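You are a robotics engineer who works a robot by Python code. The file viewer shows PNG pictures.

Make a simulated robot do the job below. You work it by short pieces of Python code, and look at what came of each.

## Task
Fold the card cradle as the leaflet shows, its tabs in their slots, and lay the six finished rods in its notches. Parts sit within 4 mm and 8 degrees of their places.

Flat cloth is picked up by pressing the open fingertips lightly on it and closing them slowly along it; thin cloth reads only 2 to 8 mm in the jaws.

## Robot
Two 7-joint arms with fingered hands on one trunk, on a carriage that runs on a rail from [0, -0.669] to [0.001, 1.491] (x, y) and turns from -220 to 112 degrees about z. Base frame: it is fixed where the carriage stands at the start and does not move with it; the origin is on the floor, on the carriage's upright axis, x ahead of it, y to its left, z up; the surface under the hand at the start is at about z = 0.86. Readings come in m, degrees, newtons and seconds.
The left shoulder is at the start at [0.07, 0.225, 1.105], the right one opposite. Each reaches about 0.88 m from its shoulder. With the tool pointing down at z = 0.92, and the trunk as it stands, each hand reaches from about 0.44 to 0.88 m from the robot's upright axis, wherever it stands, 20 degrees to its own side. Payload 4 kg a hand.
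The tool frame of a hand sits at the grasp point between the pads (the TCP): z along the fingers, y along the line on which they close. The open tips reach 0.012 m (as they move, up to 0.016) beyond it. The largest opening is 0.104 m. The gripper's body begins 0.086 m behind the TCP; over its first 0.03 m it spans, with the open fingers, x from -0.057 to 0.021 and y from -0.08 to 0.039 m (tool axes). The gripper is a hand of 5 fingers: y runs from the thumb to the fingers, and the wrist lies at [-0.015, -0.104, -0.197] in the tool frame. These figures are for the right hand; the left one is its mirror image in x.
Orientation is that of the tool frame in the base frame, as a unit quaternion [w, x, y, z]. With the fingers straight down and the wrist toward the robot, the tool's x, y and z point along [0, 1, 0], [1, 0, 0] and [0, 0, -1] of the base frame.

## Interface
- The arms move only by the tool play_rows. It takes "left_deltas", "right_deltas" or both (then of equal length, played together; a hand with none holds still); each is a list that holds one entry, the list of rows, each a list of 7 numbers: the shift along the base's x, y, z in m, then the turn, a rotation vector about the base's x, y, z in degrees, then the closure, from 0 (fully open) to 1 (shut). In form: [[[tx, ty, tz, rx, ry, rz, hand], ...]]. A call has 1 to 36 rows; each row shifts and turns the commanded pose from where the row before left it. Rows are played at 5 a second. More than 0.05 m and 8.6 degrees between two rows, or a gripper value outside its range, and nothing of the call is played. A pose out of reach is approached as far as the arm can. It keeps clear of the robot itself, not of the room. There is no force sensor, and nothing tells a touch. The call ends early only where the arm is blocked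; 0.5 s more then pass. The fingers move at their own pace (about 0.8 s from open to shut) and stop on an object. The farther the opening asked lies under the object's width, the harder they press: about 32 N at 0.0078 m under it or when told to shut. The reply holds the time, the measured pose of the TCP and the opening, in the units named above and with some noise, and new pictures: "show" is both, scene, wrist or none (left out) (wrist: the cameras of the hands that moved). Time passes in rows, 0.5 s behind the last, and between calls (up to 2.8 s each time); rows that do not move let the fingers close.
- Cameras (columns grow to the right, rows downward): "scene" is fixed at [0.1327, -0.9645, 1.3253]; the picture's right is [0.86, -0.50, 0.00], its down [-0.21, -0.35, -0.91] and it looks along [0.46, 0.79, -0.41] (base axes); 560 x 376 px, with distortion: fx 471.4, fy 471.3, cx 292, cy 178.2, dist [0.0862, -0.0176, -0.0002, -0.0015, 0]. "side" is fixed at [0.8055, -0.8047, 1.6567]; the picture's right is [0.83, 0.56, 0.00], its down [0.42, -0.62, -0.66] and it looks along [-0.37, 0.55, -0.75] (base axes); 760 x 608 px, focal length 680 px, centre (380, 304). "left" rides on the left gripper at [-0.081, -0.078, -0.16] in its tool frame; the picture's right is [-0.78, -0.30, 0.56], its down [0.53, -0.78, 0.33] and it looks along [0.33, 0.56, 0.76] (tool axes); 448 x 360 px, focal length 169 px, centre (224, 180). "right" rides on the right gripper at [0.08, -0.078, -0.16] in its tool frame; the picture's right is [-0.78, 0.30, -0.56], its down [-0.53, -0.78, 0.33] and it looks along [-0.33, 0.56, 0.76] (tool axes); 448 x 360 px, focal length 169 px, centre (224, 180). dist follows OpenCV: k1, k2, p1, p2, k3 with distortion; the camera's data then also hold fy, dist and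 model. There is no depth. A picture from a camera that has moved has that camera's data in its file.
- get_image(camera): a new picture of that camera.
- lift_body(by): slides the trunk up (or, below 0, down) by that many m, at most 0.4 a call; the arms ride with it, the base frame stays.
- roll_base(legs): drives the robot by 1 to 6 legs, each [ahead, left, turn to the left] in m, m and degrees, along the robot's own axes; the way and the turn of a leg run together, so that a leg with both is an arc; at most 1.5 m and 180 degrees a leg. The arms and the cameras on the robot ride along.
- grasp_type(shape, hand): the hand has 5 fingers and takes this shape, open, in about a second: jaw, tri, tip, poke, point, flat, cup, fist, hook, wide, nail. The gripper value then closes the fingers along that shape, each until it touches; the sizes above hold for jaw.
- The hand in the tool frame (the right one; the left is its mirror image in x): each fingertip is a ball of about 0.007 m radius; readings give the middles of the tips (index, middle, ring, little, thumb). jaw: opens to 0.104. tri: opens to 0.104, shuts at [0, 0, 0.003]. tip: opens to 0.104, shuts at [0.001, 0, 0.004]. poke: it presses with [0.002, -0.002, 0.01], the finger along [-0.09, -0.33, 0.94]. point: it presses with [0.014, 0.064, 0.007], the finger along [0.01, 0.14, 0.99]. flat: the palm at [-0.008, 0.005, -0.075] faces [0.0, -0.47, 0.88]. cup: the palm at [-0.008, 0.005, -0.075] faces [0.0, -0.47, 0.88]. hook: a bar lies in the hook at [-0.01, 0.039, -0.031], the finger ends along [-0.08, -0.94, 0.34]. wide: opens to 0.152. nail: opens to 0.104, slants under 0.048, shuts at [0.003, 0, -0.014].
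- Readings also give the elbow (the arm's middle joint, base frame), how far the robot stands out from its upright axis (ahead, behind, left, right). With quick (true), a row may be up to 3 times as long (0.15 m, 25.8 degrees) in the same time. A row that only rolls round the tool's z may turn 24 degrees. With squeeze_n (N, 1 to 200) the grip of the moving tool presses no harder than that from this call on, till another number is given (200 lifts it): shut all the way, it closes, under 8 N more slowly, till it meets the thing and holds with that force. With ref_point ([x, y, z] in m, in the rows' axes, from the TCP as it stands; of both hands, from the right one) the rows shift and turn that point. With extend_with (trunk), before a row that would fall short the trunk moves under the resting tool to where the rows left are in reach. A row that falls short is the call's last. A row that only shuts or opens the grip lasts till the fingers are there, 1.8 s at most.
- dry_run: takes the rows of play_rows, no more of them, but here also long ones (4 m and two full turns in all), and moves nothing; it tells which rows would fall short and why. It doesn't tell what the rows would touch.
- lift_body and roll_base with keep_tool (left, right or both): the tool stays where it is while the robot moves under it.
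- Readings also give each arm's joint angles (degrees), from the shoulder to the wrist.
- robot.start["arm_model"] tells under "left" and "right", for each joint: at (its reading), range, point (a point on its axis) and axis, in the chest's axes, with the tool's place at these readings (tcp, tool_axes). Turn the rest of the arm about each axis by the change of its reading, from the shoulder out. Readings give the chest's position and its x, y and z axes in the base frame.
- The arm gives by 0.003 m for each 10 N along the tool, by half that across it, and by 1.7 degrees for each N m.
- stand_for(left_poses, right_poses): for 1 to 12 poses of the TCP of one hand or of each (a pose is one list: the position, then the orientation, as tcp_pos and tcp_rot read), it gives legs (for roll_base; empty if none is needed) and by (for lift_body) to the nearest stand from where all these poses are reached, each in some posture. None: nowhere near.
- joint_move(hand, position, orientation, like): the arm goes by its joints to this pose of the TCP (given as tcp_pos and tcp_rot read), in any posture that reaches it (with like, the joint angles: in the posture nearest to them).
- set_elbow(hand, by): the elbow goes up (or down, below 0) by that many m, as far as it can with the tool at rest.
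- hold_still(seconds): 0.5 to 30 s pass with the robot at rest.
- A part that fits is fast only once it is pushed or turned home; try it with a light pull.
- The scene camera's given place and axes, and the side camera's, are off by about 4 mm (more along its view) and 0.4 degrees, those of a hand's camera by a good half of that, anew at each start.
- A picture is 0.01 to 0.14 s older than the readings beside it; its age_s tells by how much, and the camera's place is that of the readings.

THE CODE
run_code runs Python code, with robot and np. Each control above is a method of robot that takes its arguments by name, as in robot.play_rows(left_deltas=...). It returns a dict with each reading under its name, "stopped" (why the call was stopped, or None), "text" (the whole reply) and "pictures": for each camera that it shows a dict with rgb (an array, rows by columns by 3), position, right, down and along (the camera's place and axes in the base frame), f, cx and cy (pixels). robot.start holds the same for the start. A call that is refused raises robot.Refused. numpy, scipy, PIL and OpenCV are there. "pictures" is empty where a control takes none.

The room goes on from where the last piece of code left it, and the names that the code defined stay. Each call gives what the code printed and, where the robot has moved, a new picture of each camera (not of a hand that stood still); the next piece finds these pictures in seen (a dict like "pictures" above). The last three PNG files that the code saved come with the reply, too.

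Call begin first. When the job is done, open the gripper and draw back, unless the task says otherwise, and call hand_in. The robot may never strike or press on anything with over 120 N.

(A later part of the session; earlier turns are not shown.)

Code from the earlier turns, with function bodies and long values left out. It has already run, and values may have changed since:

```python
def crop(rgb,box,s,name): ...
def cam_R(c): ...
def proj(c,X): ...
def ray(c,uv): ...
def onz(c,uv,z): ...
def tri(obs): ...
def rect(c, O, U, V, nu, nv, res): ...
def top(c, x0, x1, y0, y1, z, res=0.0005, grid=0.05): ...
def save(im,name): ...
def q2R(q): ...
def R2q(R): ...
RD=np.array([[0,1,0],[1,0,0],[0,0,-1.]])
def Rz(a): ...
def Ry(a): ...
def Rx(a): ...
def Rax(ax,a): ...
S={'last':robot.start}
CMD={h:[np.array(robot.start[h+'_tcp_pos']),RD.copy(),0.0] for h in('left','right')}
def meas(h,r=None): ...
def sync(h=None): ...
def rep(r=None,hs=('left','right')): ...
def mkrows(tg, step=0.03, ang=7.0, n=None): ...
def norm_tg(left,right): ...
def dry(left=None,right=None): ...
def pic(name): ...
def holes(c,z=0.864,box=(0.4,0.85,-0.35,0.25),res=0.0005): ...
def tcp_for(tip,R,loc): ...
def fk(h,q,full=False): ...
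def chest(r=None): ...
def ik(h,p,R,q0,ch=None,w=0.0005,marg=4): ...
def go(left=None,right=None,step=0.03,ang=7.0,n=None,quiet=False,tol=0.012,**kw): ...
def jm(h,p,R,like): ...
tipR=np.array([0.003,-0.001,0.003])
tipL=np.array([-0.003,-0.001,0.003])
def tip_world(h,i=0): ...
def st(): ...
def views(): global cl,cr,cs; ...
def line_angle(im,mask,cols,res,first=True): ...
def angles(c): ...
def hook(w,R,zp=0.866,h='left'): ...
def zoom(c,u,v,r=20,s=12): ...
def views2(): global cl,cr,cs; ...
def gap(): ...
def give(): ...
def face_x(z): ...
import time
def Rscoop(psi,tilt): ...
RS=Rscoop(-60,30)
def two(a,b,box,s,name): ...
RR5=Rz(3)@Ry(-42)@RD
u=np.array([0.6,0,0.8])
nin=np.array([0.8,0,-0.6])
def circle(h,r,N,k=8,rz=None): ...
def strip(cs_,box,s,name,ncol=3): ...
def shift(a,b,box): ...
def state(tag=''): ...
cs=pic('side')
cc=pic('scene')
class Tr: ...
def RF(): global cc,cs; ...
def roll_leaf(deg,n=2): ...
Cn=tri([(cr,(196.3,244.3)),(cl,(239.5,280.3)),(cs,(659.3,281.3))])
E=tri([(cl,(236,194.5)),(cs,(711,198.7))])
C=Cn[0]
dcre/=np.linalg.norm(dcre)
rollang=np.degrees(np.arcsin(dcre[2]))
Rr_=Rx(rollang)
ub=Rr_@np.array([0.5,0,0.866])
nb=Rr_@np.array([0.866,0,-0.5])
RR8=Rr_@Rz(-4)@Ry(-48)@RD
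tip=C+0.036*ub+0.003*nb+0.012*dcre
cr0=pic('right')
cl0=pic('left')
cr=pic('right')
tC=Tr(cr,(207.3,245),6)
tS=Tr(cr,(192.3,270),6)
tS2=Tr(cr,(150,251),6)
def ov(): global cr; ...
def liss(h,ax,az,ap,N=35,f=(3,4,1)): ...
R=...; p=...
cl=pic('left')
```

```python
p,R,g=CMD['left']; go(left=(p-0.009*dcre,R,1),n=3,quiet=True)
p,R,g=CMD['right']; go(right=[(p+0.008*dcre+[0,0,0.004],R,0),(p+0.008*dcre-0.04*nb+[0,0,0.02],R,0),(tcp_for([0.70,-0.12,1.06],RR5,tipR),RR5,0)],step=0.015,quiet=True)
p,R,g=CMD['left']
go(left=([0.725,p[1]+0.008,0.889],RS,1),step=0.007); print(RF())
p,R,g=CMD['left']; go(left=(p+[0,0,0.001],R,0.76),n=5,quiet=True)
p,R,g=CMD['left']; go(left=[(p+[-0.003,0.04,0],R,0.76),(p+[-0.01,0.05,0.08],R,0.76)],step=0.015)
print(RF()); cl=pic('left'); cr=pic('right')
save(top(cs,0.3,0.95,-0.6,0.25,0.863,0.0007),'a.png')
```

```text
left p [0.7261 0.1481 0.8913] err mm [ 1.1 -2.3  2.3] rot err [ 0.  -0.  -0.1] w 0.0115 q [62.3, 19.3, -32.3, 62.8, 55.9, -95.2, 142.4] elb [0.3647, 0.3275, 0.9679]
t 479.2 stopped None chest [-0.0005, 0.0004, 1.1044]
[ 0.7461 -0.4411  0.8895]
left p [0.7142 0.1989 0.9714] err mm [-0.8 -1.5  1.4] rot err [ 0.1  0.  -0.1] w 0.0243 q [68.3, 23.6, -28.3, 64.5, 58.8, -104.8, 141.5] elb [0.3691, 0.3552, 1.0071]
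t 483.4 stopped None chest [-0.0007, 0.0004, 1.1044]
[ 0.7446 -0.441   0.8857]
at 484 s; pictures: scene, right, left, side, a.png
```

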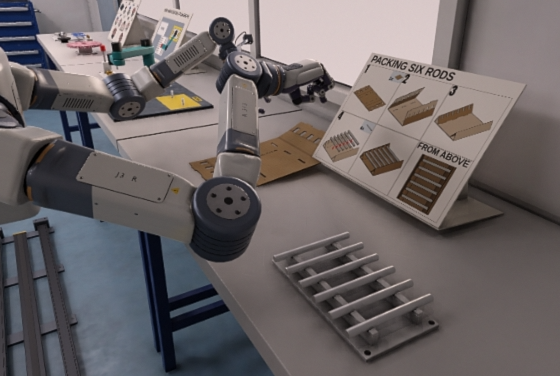

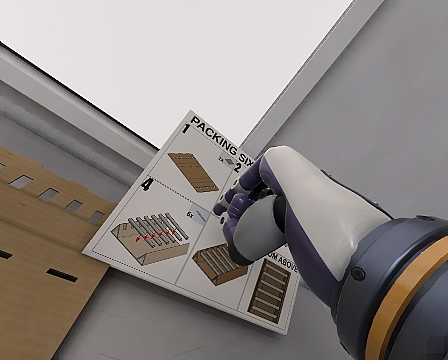

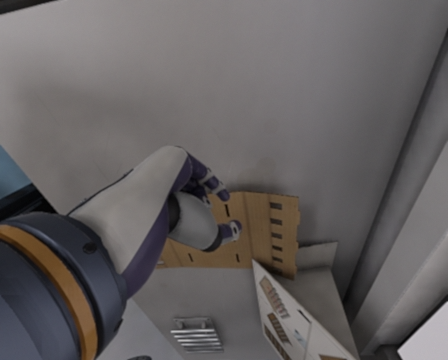

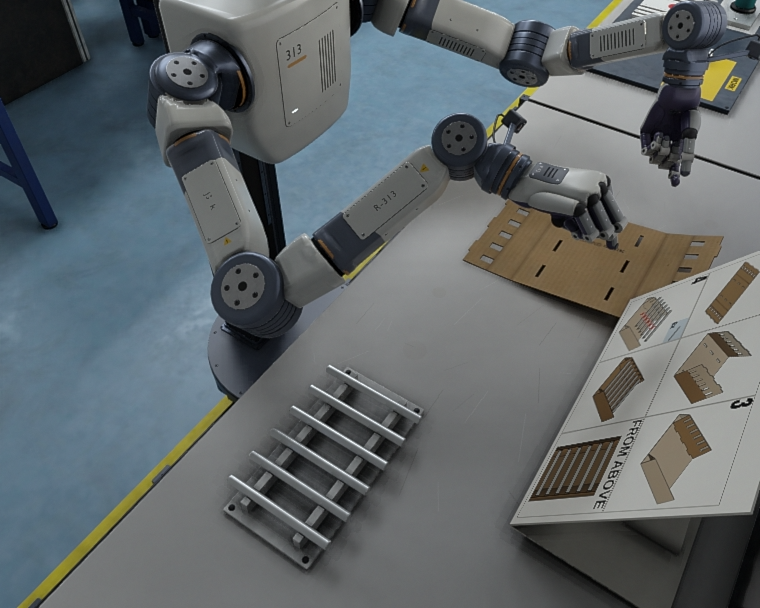

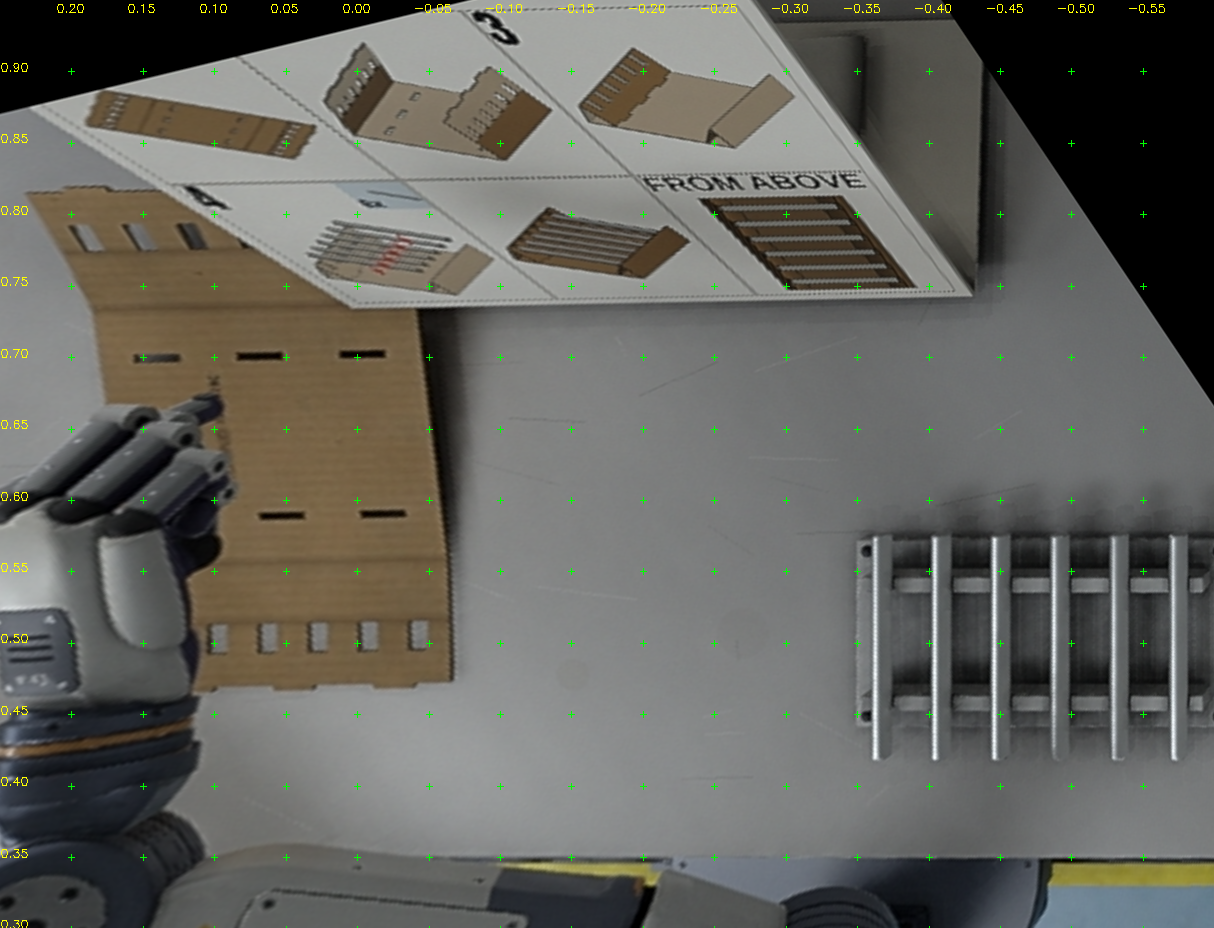

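```python
p,R,g=CMD['left']; go(left=([0.68,0.22,1.02],R,0),quiet=True)
S['last']=robot.grasp_type(shape='poke',hand='left')
RLp=Rz(-25)@Ry(-20)@RD
q=ik('left',[0.58,0.10,0.98],RLp,[60,25,-50,90,60,-60,-10]); print(q)
jm('left',[0.58,0.10,0.98],RLp,q[0])
go(left=[(tcp_for([0.566,-0.03,0.92],RLp,tipL),RLp,0),(tcp_for([0.566,-0.03,0.877],RLp,tipL),RLp,0)],step=0.02)
C=np.array([0.735,-0.025,0.886]); rf=RF()
a=np.radians(53.3); ub=np.array([np.cos(a),0,np.sin(a)]); nb=np.array([np.sin(a),0,-np.cos(a)])
Pc=C+0.28*(rf-C)+0.262*ub; tipc=Pc-0.007*nb; print(tipc)
RR9=Rz(5)@Ry(-45)@RD
dry(right=[(tcp_for(tipc-0.03*nb,RR9,tipR),RR9,0),(tcp_for(tipc+[0.035,0,-0.01],RR9,tipR),RR9,0)])
go(right=(tcp_for(tipc-0.025*nb,RR9,tipR),RR9,0),step=0.03)
```

```text
(array([ 51.8,  34.2, -37.3, 118.9,  39.5, -79.3,  30.3]), np.float64(0.0), np.float64(0.0), array([0.305, 0.406, 0.939]))
left p [0.5802 0.101  0.9803] err mm [0.2 1.  0.3] rot err [ 0.  -0.1 -0.1] w 0.0 q [64.3, 43.8, -54.1, 119.1, 44.3, -69.7, 41.2] elb [0.3054, 0.4521, 1.0058]
t 489.0 stopped None chest [0.0009, 0.0001, 1.1043]
left p [ 0.5665 -0.0267  0.8808] err mm [-0.7  0.5  0.6] rot err [-0.1 -0.  -0.1] w 0.0 q [56.8, 25.0, -66.0, 112.9, 20.2, -71.5, 52.4] elb [0.3386, 0.3503, 0.9392]
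t 491.4 stopped None chest [-0.0012, 0.0013, 1.106]
[ 0.88865336 -0.14148     1.10016459]
every row is in reach
right fingertips at the last pose, as now bent (base frame): [[0.924, -0.142, 1.091], [0.886, -0.157, 1.123], [0.88, -0.173, 1.126], [0.874, -0.186, 1.13], [0.89, -0.141, 1.119]]
right p [ 0.8664 -0.1446  1.1161] err mm [-1.1 -0.  -1.8] rot err [ 0.   0.3 -0.2] w 0.0 q [80.9, 19.5, -54.1, 60.0, 20.3, -41.1, 40.5] elb [0.3923, -0.3201, 1.0662]
t 493.2 stopped None chest [0.0006, 0.0011, 1.1071]
at 493 s; pictures: scene, right, left, side
```

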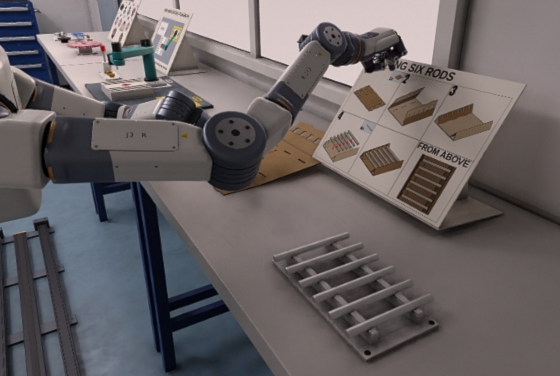

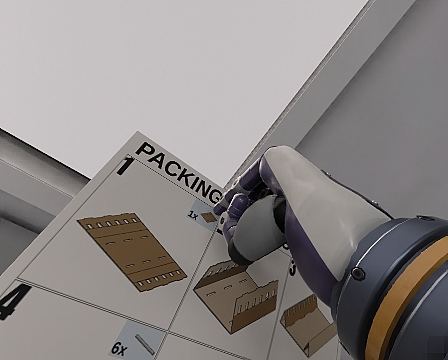

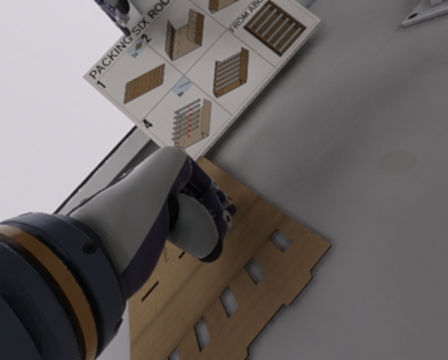

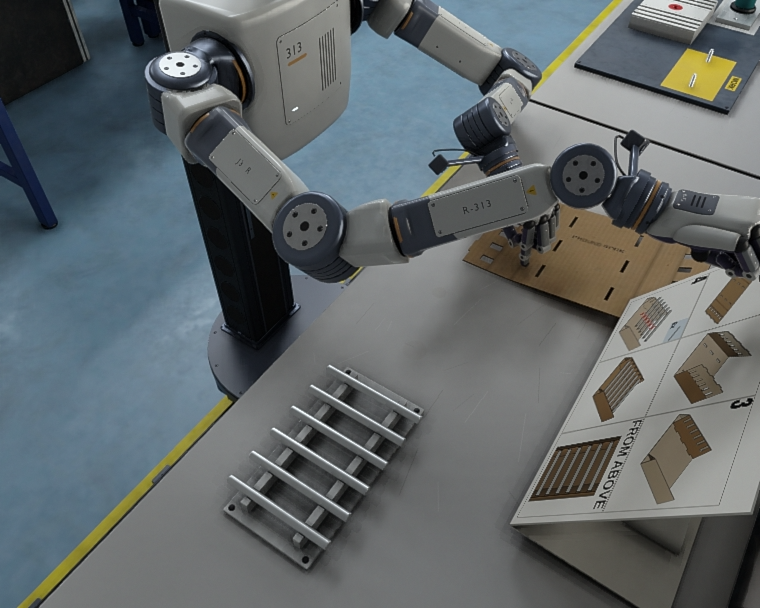

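```python
p,R,g=CMD['left']; go(left=(p-[0,0,0.016],R,0),step=0.003,quiet=True,tol=0.02); st()
print(RF()); tCs=Tr(cs,(630.5,298.5),6)
dq=np.array([0.47,0,-0.883])
go(right=(tcp_for(tipc-0.008*dq,RR9,tipR),RR9,0),step=0.008,quiet=True); sc=[pic('scene')]
for i in range(10):
    p,R,g=CMD['right']; go(right=(p+0.003*dq,R,0),n=2,quiet=True,tol=0.025)
    e=(meas('right')[0]-CMD['right'][0])*1000; el=(meas('left')[0]-CMD['left'][0])*1000
    print(i,np.round(tip_world('right'),4),np.round(e,1),round(e@dq,1),'L',np.round(el,1),RF(),np.round(tCs(cs,8),1))
    if e@dq<-9: break
sc.append(cc); strip(sc,(190,20,560,250),2.2,'b.png',2)
```

```text
left tip [ 0.5673 -0.0295  0.8704] err [ 0.3 -0.2  8.9] | right tip [ 0.8683 -0.141   1.1173] err [-2.   1.8  1.1] | 
[ 0.748  -0.4403  0.8868]
0 [ 0.8866 -0.1422  1.1061] [-1.4  0.6  0.4] -1.0 L [-1.  -0.6  8.6] [ 0.748  -0.4403  0.8867] [630.1 298.9]
1 [ 0.8882 -0.1431  1.1026] [-1.2 -0.4 -0.5] -0.1 L [-1.  -0.6  8.6] [ 0.748  -0.4403  0.8867] [631.  298.2]
2 [ 0.8881 -0.1427  1.0993] [ 0.3 -0.9 -0.5] 0.6 L [-1.  -0.6  8.6] [ 0.7477 -0.4406  0.8869] [630.2 299. ]
3 [ 0.8868 -0.1426  1.1003] [-4.  -0.6  3.5] -5.0 L [-1.5 -0.5  8.6] [ 0.7479 -0.4406  0.8869] [630.2 299. ]
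4 [ 0.8872 -0.1428  1.1004] [-5.3 -0.4  6.2] -8.0 L [-0.9 -1.4  8.5] [ 0.7486 -0.4404  0.887 ] [631.3 298.5]
5 [ 0.8869 -0.1425  1.0999] [-7.  -0.1  8.3] -10.7 L [-0.8 -1.5  8.6] [ 0.7497 -0.4402  0.887 ] [631.  298.9]
at 502 s; pictures: scene, right, left, side, b.png
```

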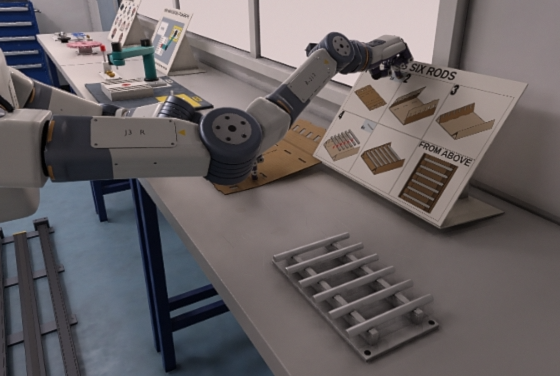

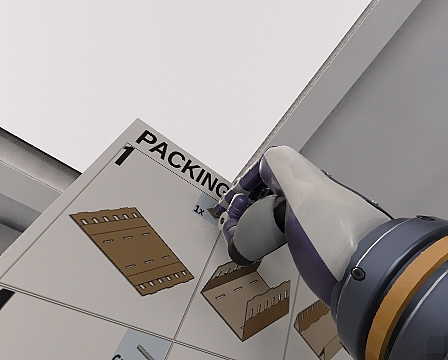

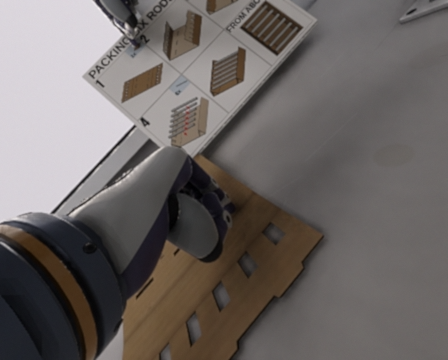

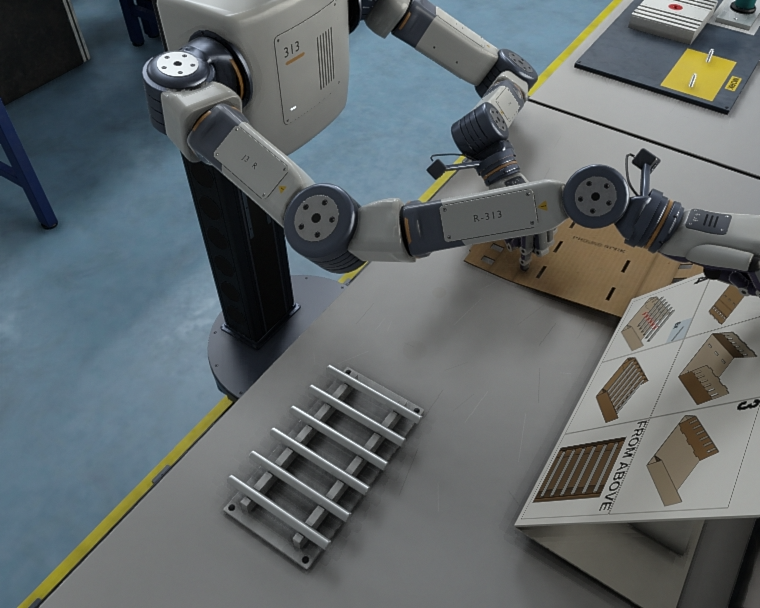

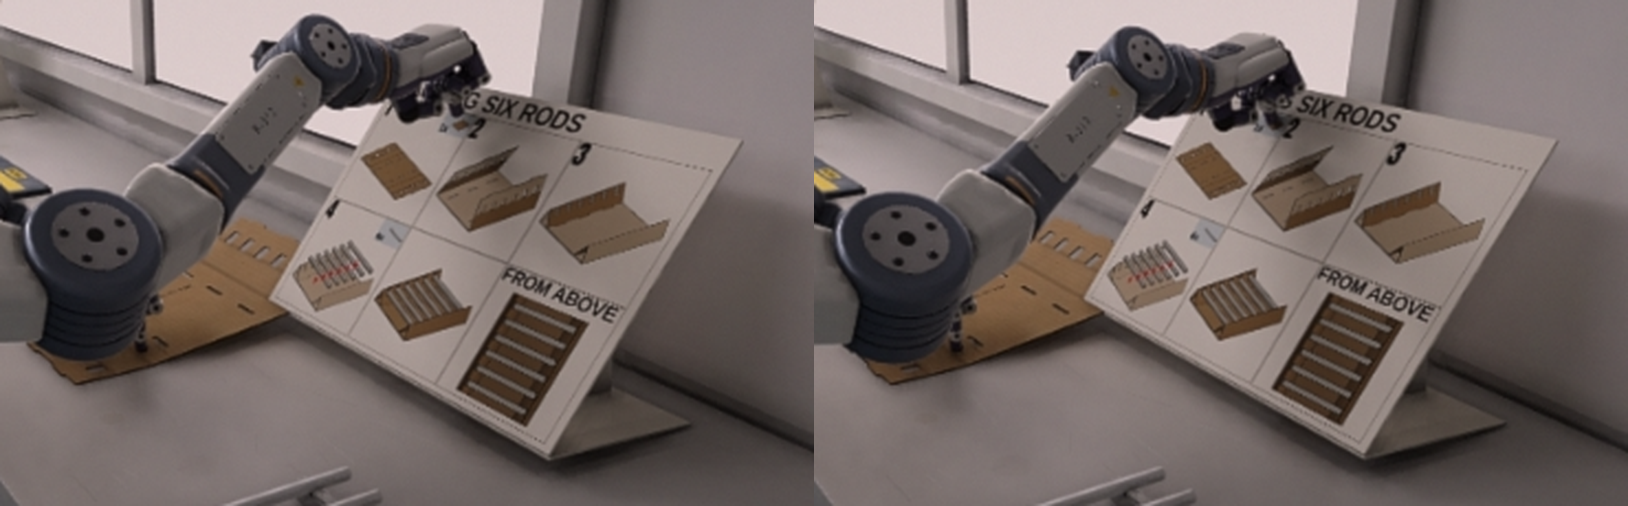

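```python
p,R,g=CMD['left']; go(left=(p-[0,0,0.003],R,0),step=0.002,quiet=True,tol=0.025); st()
dq=np.array([0.8,0,-0.6]); sc=[pic('scene')]
for i in range(6):
    p,R,g=CMD['right']; go(right=(p+0.002*dq,R,0),n=2,quiet=True,tol=0.025)
    e=(meas('right')[0]-CMD['right'][0])*1000; el=(meas('left')[0]-CMD['left'][0])*1000
    print(i,np.round(tip_world('right'),4),np.round(e,1),round(np.linalg.norm(e),1),'L',np.round(el,1),RF(),np.round(tCs(cs,8),1),S['last']['right_fingertips'][0])
    if np.linalg.norm(e)>17: break
sc.append(cc); strip(sc,(190,20,560,250),2.2,'b.png',2)
```

```text
left tip [ 0.5675 -0.0314  0.8695] err [-0.4 -1.6 11.2] | right tip [ 0.8877 -0.1422  1.1011] err [-7.1 -0.1  8.3] | 
0 [ 0.8879 -0.1426  1.1001] [-8.  -0.1  9.8] 12.7 L [-0.8 -1.5 11.1] [ 0.7501 -0.4401  0.887 ] [631.1 299. ] [0.0019, -0.0003, 0.0035]
1 [ 0.8892 -0.1413  1.0981] [-7.6  1.1  9.2] 12.0 L [-0.8 -1.6 11.2] [ 0.7518 -0.4401  0.8871] [631.8 298.8] [0.0021, -0.001, 0.0032]
2 [ 0.8932 -0.1414  1.0998] [-6.4  1.4 10.6] 12.5 L [-2.3 -0.3 11. ] [ 0.7533 -0.4401  0.8872] [632.6 298.8] [0.0016, 0.0009, 0.003]
3 [ 0.8963 -0.1398  1.0987] [-6.5  2.7 11.1] 13.2 L [-3.2 -0.4  9.9] [ 0.7588 -0.4397  0.8871] [634.8 299.8] [0.0017, 0.0018, 0.0044]
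4 [ 0.8967 -0.1394  1.0998] [-6.   2.4 12.7] 14.3 L [-3.1 -0.3  9.4] [ 0.7594 -0.4397  0.887 ] [635.2 300.1] [0.0026, 0.0011, 0.0027]
5 [ 0.8938 -0.1413  1.0972] [-6.1  0.6 12.6] 14.0 L [-3.3 -0.3  9.4] [ 0.7595 -0.4396  0.8869] [635.2 300.2] [0.0028, -0.0029, 0.0005]
at 508 s; pictures: scene, right, side, b.png
```

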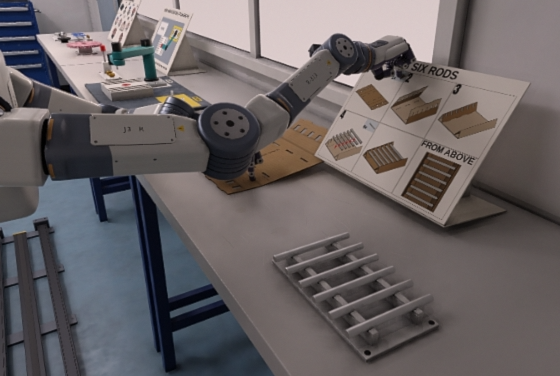

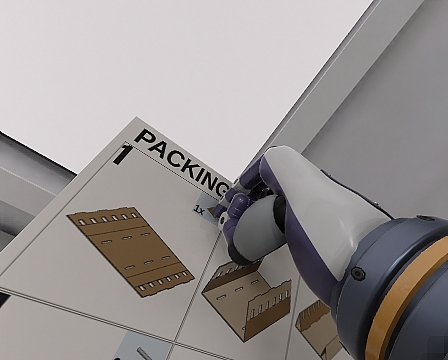

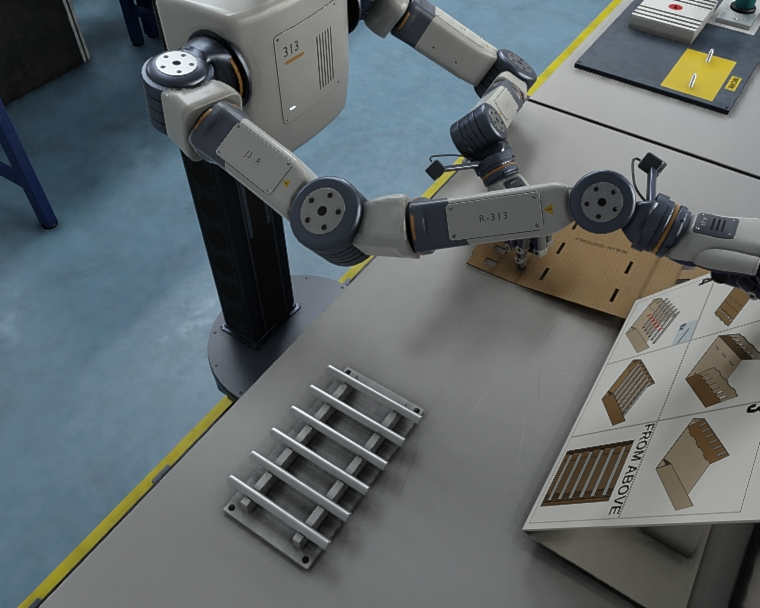

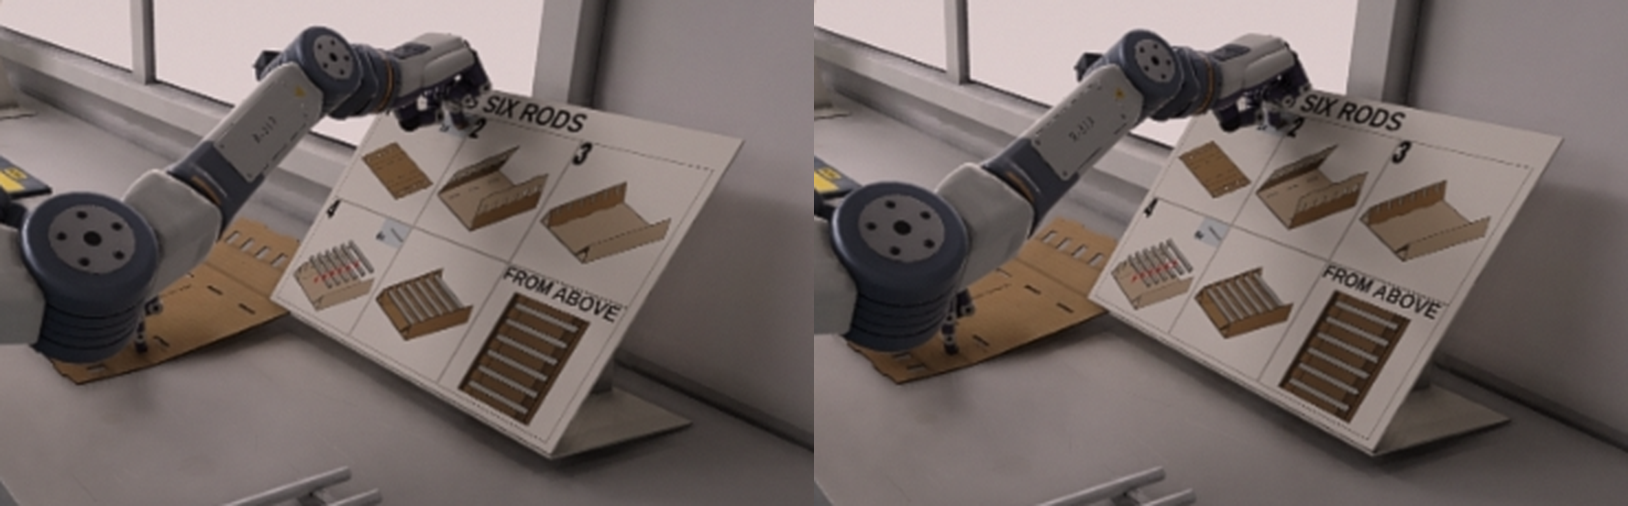

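```python
p,R,g=CMD['right']; go(right=(p+[-0.025,0,0.03],R,0),step=0.006,quiet=True,tol=0.025)
p,R,g=CMD['left']; go(left=[(p+[0,0,0.03],R,0),([0.60,0.15,1.0],R,0),([0.68,0.22,1.02],R,0)],step=0.025,quiet=True,tol=0.025)
t0=time.time(); ts=S['last']['time_s']
S['last']=robot.grasp_type(shape='tip',hand='left')
q=ik('left',[0.72,0.22,0.97],RS,[68.5,20,-24,60,54,-102,138]); jm('left',[0.72,0.22,0.97],RS,q[0])
go(left=(None,None,0.76),right=(tcp_for([0.73,-0.03,0.97],RR5,tipR),RR5,0))
print('wall',time.time()-t0,'sim',S['last']['time_s']-ts)
print(RF()); cl=pic('left'); cr=pic('right')
g0=np.array([0.742,-0.025,0.886]); g1=np.array([0.735,0.153,0.886])
save(np.vstack([np.hstack([zoom(c,*np.round(proj(c,g)).astype(int),20,12) for c in(cr,cl,cs)]) for g in(g0,g1)]),'a.png')
```

```text
left p [0.7204 0.2192 0.9701] err mm [ 0.4 -0.8  0.1] rot err [ 0.3  0.1 -0. ] w 0.0988 q [67.6, 22.6, -22.9, 61.8, 54.2, -106.5, 136.8] elb [0.3688, 0.3455, 0.999]
t 519.7 stopped None chest [-0.0001, -0.0006, 1.1053]
left p [0.7205 0.2193 0.9705] err mm [ 0.5 -0.7  0.5] rot err [ 0.3  0.1 -0. ] w 0.0239 q [67.6, 22.6, -22.9, 61.8, 54.2, -106.4, 136.8] elb [0.3736, 0.3457, 1.0001]
right p [ 0.7272 -0.0342  0.9726] err mm [-1.7 -1.1 -0.3] rot err [-0.1 -0.2 -0.2] w 0.0 q [59.4, 18.7, -58.3, 93.4, -6.7, -65.1, 61.7] elb [0.3555, -0.3203, 0.9463]
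t 522.5 stopped None chest [0.0009, -0.0008, 1.1065]
wall 9.124500751495361 sim 7.0
[ 0.7595 -0.4398  0.8854]
at 522 s; pictures: scene, right, left, side, a.png
```

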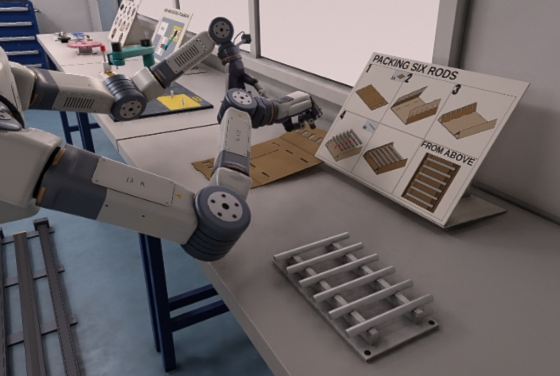

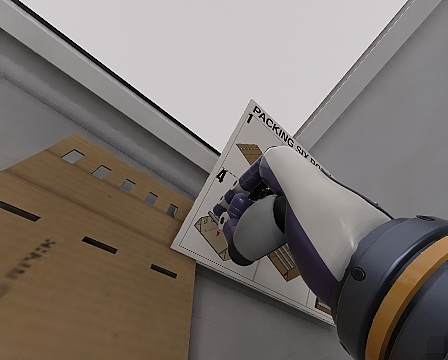

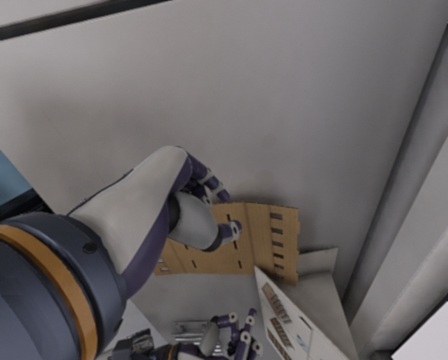

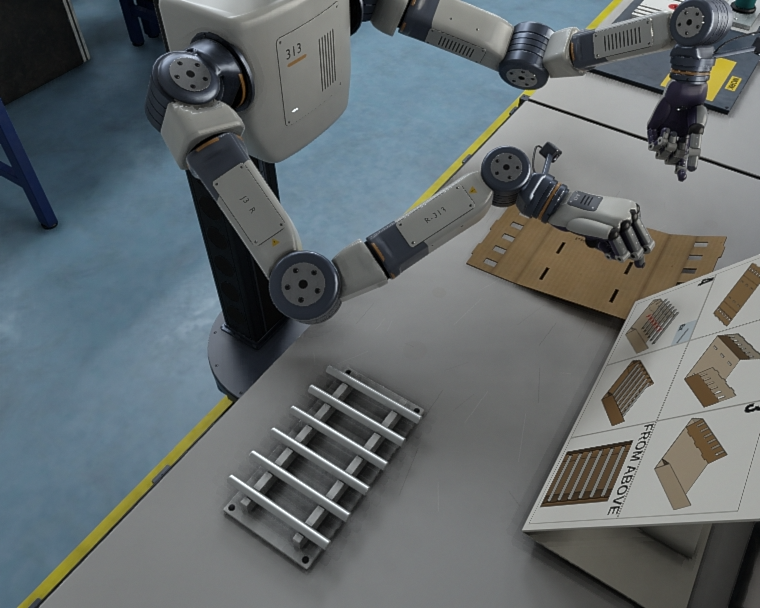

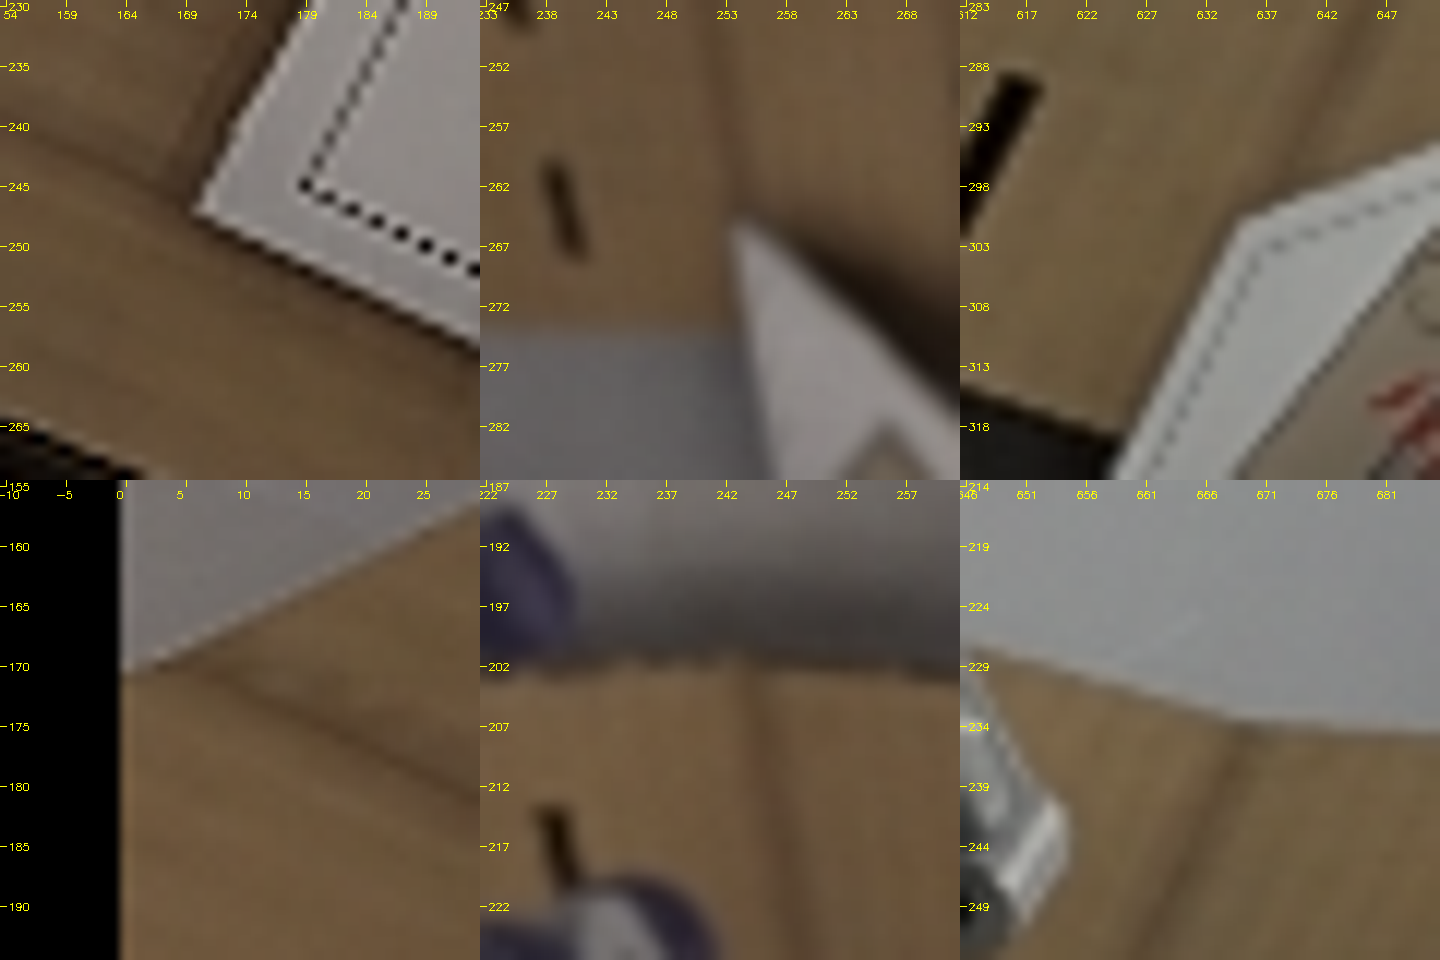

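```python
Cn=tri([(cr,(169.7,247)),(cl,(253.5,264.7)),(cs,(634.7,300.7))]); E=tri([(cr,(3.5,169.5)),(cl,(243.7,201.8)),(cs,(669.5,233.7))]); print(Cn,E)
C=Cn[0]; E=E[0]; print('free length',np.linalg.norm(E-C)); dcre=(E-C); dcre[2]=0; dcre/=np.linalg.norm(dcre); xn=np.array([dcre[1],-dcre[0],0])
pin=E-0.009*xn-0.026*dcre; pin[2]=0.8865
go(left=[([*(pin+0.05*dcre)[:2],0.92],RS,0.76),([*(pin+0.047*dcre)[:2],0.8895],RS,0.76),([pin[0],pin[1]-0.002,0.8895],RS,0.76)],step=0.012,quiet=True)
go(left=(pin,RS,0.97),n=6,quiet=True,squeeze_n=200)
go(left=(None,None,1.0),quiet=True)
C[2]=0.886
tip=C+0.033*u+0.004*nin+0.013*dcre
go(right=[(tcp_for(tip-0.025*nin,RR5,tipR),RR5,0),(tcp_for(tip,RR5,tipR),RR5,0)],step=0.01,quiet=True)
p,R,g=CMD['right']; go(right=(p-0.006*dcre,R,0),n=2,quiet=True); state('edge')
cr0=pic('right'); cl0=pic('left')
for i in range(12):
    p,R,g=CMD['left']
    go(left=(p+0.002*dcre,R,1),n=2,quiet=True); state(i)
    if give()[0]<-9.5: break
cr=pic('right'); cl=pic('left')
two(cr0,cr,(20,80,290,300),3,'a.png'); two(cl0,cl,(170,160,380,360),3.5,'b.png')
```

```text
(array([ 0.74360363, -0.01790244,  0.88502056]), [array([-0.8,  0.7]), array([0.4, 0.5]), array([-0. , -0.1])]) (array([0.73923322, 0.16192105, 0.88336135]), [array([-0.1,  0.6]), array([0., 0.]), array([ 0.3, -0.3])])
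free length 0.1798842386962661
edge [0.7303 0.1354 0.886 ] [ 0.7633 -0.0136  0.9133] dy 149.0 (np.float64(-0.7), array([-0.6, -0.3, -0.5]), array([-2. ,  0.4,  0.4])) 0.0123
0 [0.7311 0.1374 0.8865] [ 0.7634 -0.0139  0.913 ] dy 151.3 (np.float64(-0.4), array([ 0.3, -0.3,  0. ]), array([-1.9,  0.1,  0.1])) 0.0123
1 [0.7315 0.1392 0.887 ] [ 0.7634 -0.0138  0.9131] dy 153.0 (np.float64(-0.7), array([ 0.7, -0.5,  0.5]), array([-1.9,  0.2,  0.2])) 0.0123
2 [0.7307 0.1407 0.8862] [ 0.7634 -0.0137  0.9131] dy 154.4 (np.float64(-1.3), array([-0. , -1. , -0.3]), array([-1.9,  0.3,  0.2])) 0.0118
3 [0.7303 0.1419 0.8855] [ 0.7633 -0.0132  0.9131] dy 155.1 (np.float64(-2.6), array([-0.4, -1.8, -1. ]), array([-2. ,  0.8,  0.2])) 0.0118
4 [0.7329 0.1435 0.886 ] [ 0.7647 -0.014   0.9133] dy 157.5 (np.float64(-2.2), array([ 2.3, -2.2, -0.5]), array([-0.6, -0. ,  0.4])) 0.0113
5 [0.731  0.1445 0.8855] [ 0.7632 -0.0118  0.9128] dy 156.3 (np.float64(-5.4), array([ 0.4, -3.2, -1. ]), array([-2.1,  2.2, -0.1])) 0.0112
6 [0.7308 0.1458 0.8873] [ 0.7624 -0.0113  0.9139] dy 157.1 (np.float64(-6.6), array([ 0.3, -3.9,  0.8]), array([-2.9,  2.7,  1. ])) 0.0109
7 [0.7322 0.1466 0.8866] [ 0.7623 -0.0108  0.9139] dy 157.4 (np.float64(-8.3), array([ 1.7, -5.1,  0.1]), array([-3. ,  3.2,  1. ])) 0.0108
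8 [0.7309 0.1493 0.8862] [ 0.7619 -0.0102  0.9142] dy 159.5 (np.float64(-8.2), array([ 0.5, -4.4, -0.3]), array([-3.4,  3.8,  1.3])) 0.0106
9 [0.7316 0.15   0.8861] [ 0.7618 -0.0089  0.914 ] dy 158.9 (np.float64(-10.8), array([ 1.2, -5.7, -0.4]), array([-3.5,  5.1,  1.1])) 0.0101
at 539 s; pictures: scene, right, left, side, a.png, b.png
```

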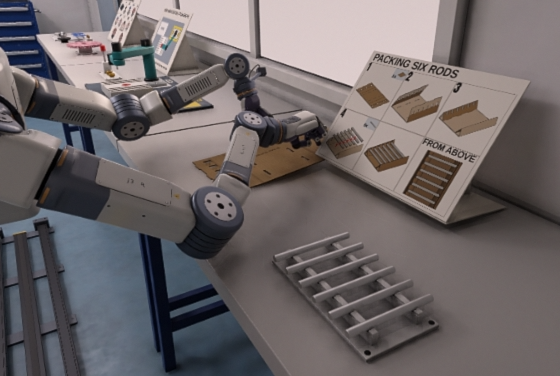

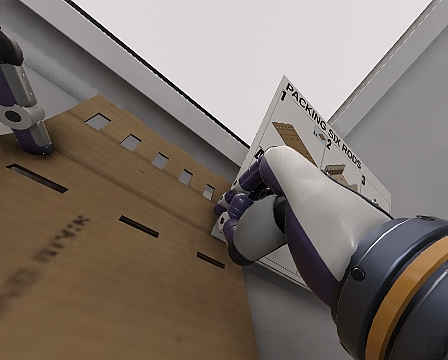

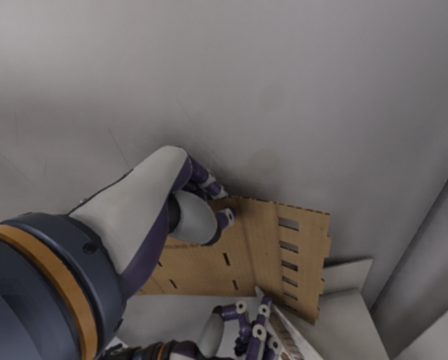

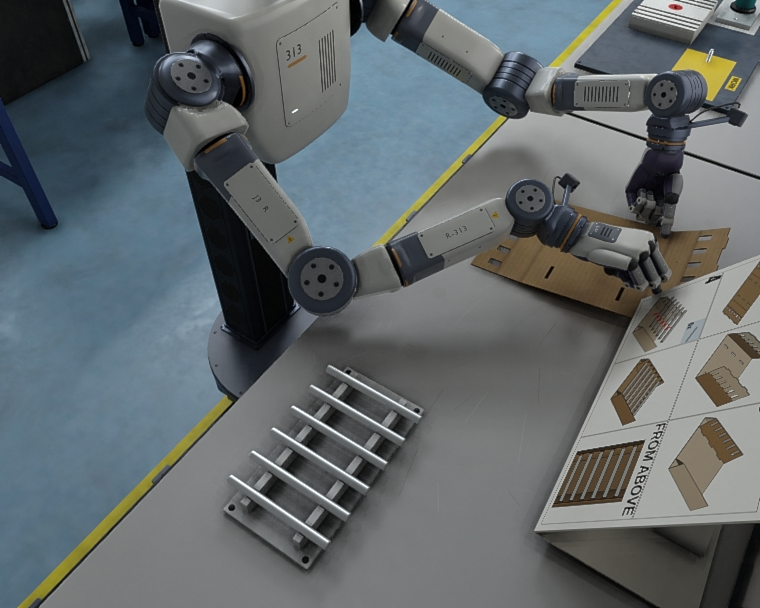

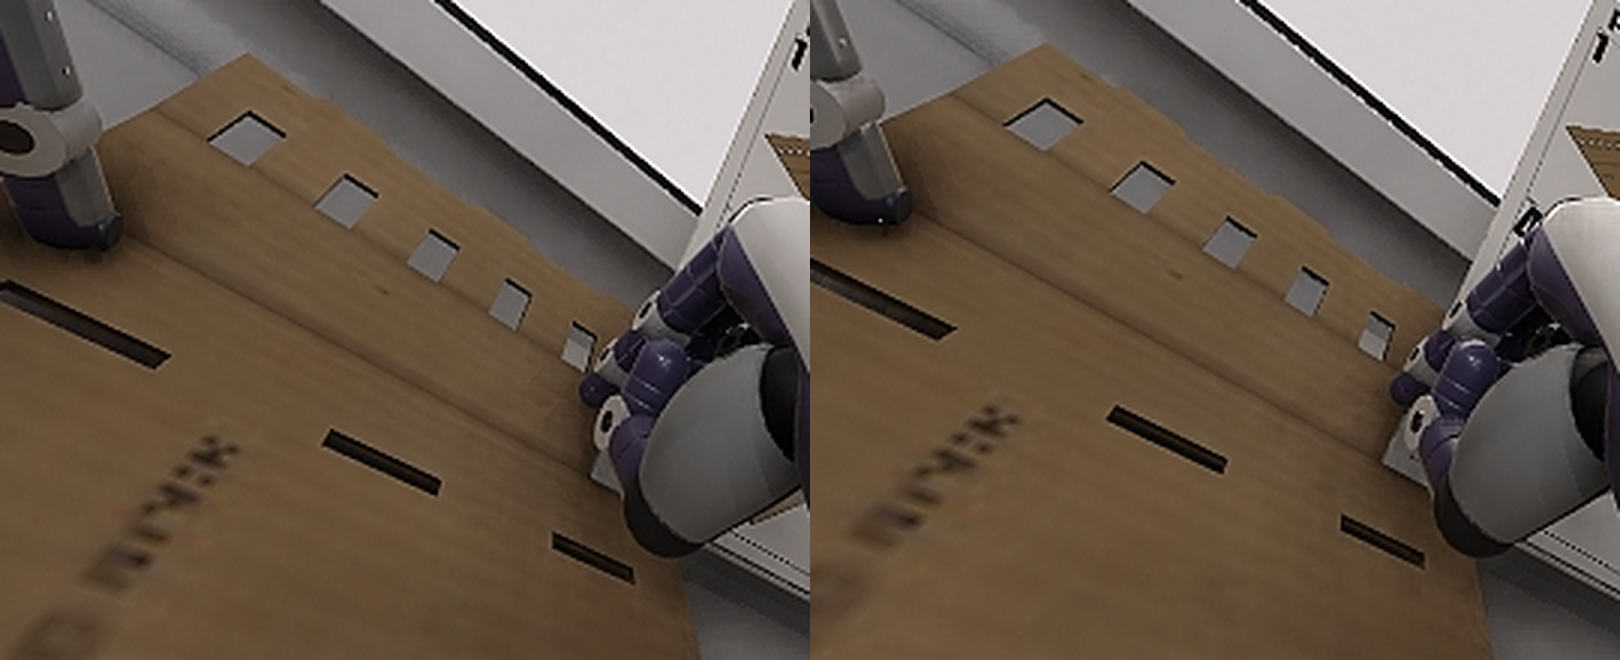

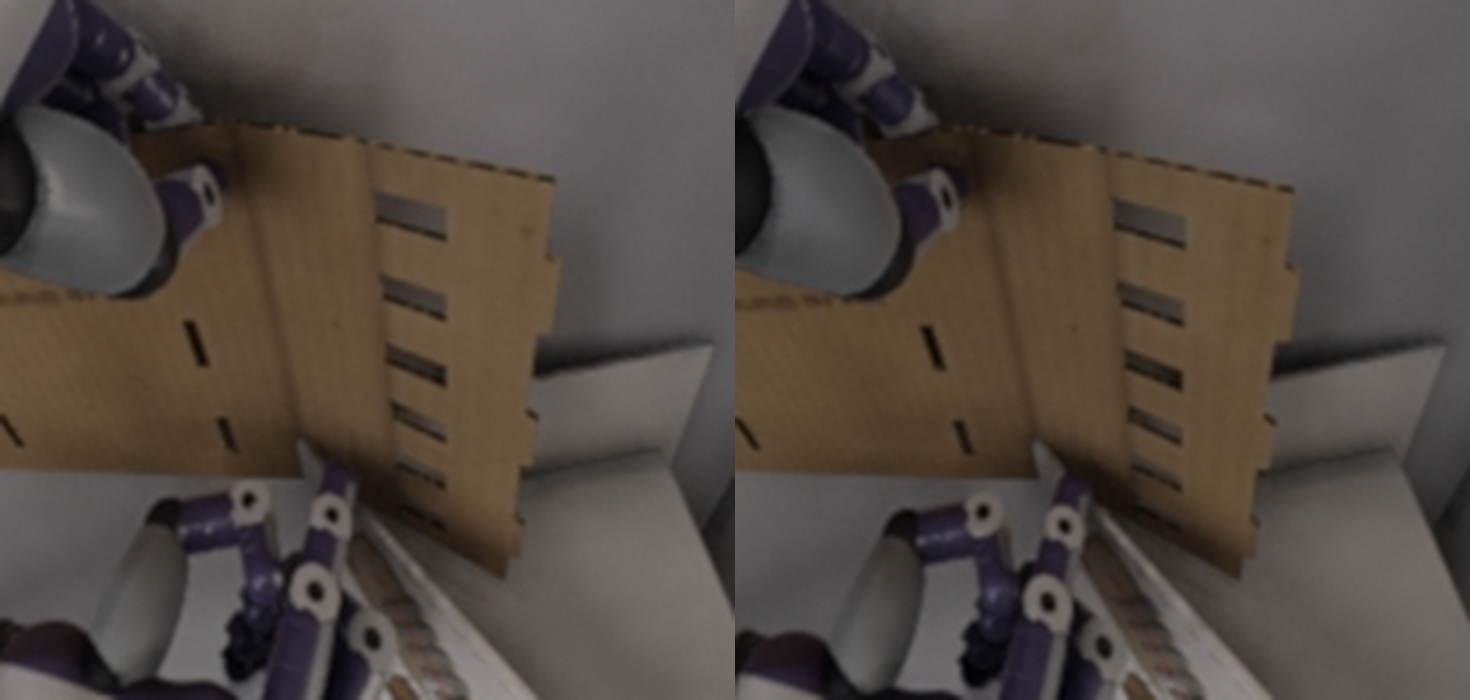

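```python
cr0=cr; cl0=cl
tC=Tr(cr,(211,234),5); tS=Tr(cr,(197,254.5),6); tS2=Tr(cr,(158.5,235.5),6)
print(ov())
for i in range(10):
    S['last']=robot.hold_still(seconds=6); state(i); print('    ',ov(),S['last']['right_fingertips'][0],S['last']['left_fingertips'][0],S['last']['left_fingertips'][4])
cl=pic('left')
two(cr0,cr,(20,80,290,300),3,'a.png'); two(cl0,cl,(170,160,380,360),3.5,'b.png')
```

```text
along 3.3 across -24.5 scale 42.7 q 1.00
0 [0.7315 0.1501 0.886 ] [ 0.7623 -0.009   0.9139] dy 159.1 (np.float64(-10.6), array([ 1.1, -5.6, -0.5]), array([-3.,  5.,  1.])) 0.0104
     along 3.4 across -24.7 scale 42.9 q 0.94 [0.0023, -0.0004, 0.0033] [-0.0021, 0.0069, 0.0022] [-0.0016, -0.0047, -0.0002]
1 [0.7317 0.1503 0.8861] [ 0.7617 -0.0086  0.9141] dy 158.9 (np.float64(-10.8), array([ 1.3, -5.4, -0.4]), array([-3.6,  5.4,  1.2])) 0.0104
     along 3.2 across -24.5 scale 43.5 q 0.99 [0.0022, 0.0007, 0.0032] [-0.0021, 0.0069, 0.0022] [-0.0016, -0.0047, -0.0002]
2 [0.732  0.1516 0.8872] [ 0.7618 -0.0091  0.914 ] dy 160.7 (np.float64(-9.0), array([ 1.6, -4.1,  0.7]), array([-3.5,  4.9,  1.1])) 0.0102
     along 4.1 across -25.2 scale 43.9 q 0.96 [0.0033, -0.0059, 0.0009] [-0.0021, 0.0069, 0.0022] [-0.0016, -0.0047, -0.0002]
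3 [0.7305 0.1514 0.8854] [ 0.7632 -0.0109  0.913 ] dy 162.3 (np.float64(-7.4), array([ 0.1, -4.3, -1.1]), array([-2.1,  3.1,  0.1])) 0.0097
     along 4.3 across -25.5 scale 43.4 q 0.95 [0.0034, -0.0036, 0.0008] [-0.0021, 0.0069, 0.0022] [-0.0009, -0.0061, -0.0007]
4 [0.7306 0.1518 0.8854] [ 0.7632 -0.0109  0.913 ] dy 162.7 (np.float64(-7.0), array([ 0.2, -3.9, -1.1]), array([-2.1,  3.1,  0.1])) 0.0097
     along 4.2 across -25.4 scale 43.5 q 0.97 [0.0026, -0.006, 0.0002] [-0.0021, 0.0069, 0.0022] [-0.0009, -0.0061, -0.0007]
5 [0.7316 0.1506 0.8867] [ 0.7632 -0.0111  0.9128] dy 161.7 (np.float64(-8.0), array([ 1.2, -5.1,  0.2]), array([-2.1,  2.9, -0.1])) 0.0097
     along 4.1 across -25.7 scale 44.7 q 0.94 [0.0046, -0.0067, -0.0017] [-0.0021, 0.0069, 0.0022] [-0.0009, -0.0061, -0.0007]
6 [0.732  0.1508 0.8868] [ 0.7626 -0.0105  0.9133] dy 161.3 (np.float64(-8.4), array([ 1.6, -4.9,  0.3]), array([-2.7,  3.5,  0.4])) 0.0096
     along 4.2 across -25.4 scale 43.9 q 0.97 [0.0029, -0.0056, 0.0007] [-0.0021, 0.0069, 0.0022] [-0.0006, -0.0062, 0.0011]
7 [0.7321 0.1508 0.8869] [ 0.7626 -0.0106  0.9133] dy 161.4 (np.float64(-8.3), array([ 1.7, -4.9,  0.4]), array([-2.7,  3.4,  0.4])) 0.0097
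     along 4.2 across -25.5 scale 43.4 q 0.92 [0.0029, -0.0056, 0.0007] [-0.0021, 0.0069, 0.0022] [-0.0016, -0.0064, -0.0006]
8 [0.732  0.1507 0.8869] [ 0.7626 -0.0106  0.9133] dy 161.3 (np.float64(-8.4), array([ 1.6, -5. ,  0.4]), array([-2.7,  3.4,  0.4])) 0.0096
     along 4.2 across -25.5 scale 44.0 q 0.96 [0.0029, -0.0056, 0.0007] [-0.0021, 0.0069, 0.0022] [-0.0012, -0.0066, 0.001]
9 [0.7318 0.1507 0.8867] [ 0.7631 -0.0108  0.9134] dy 161.5 (np.float64(-8.2), array([ 1.4, -5. ,  0.2]), array([-2.2,  3.2,  0.5])) 0.0096
     along 4.2 across -25.6 scale 44.5 q 0.94 [0.0045, -0.0069, 0.0] [-0.0021, 0.0069, 0.0022] [-0.0004, -0.0054, -0.0004]
at 599 s; pictures: scene, side, a.png, b.png
```

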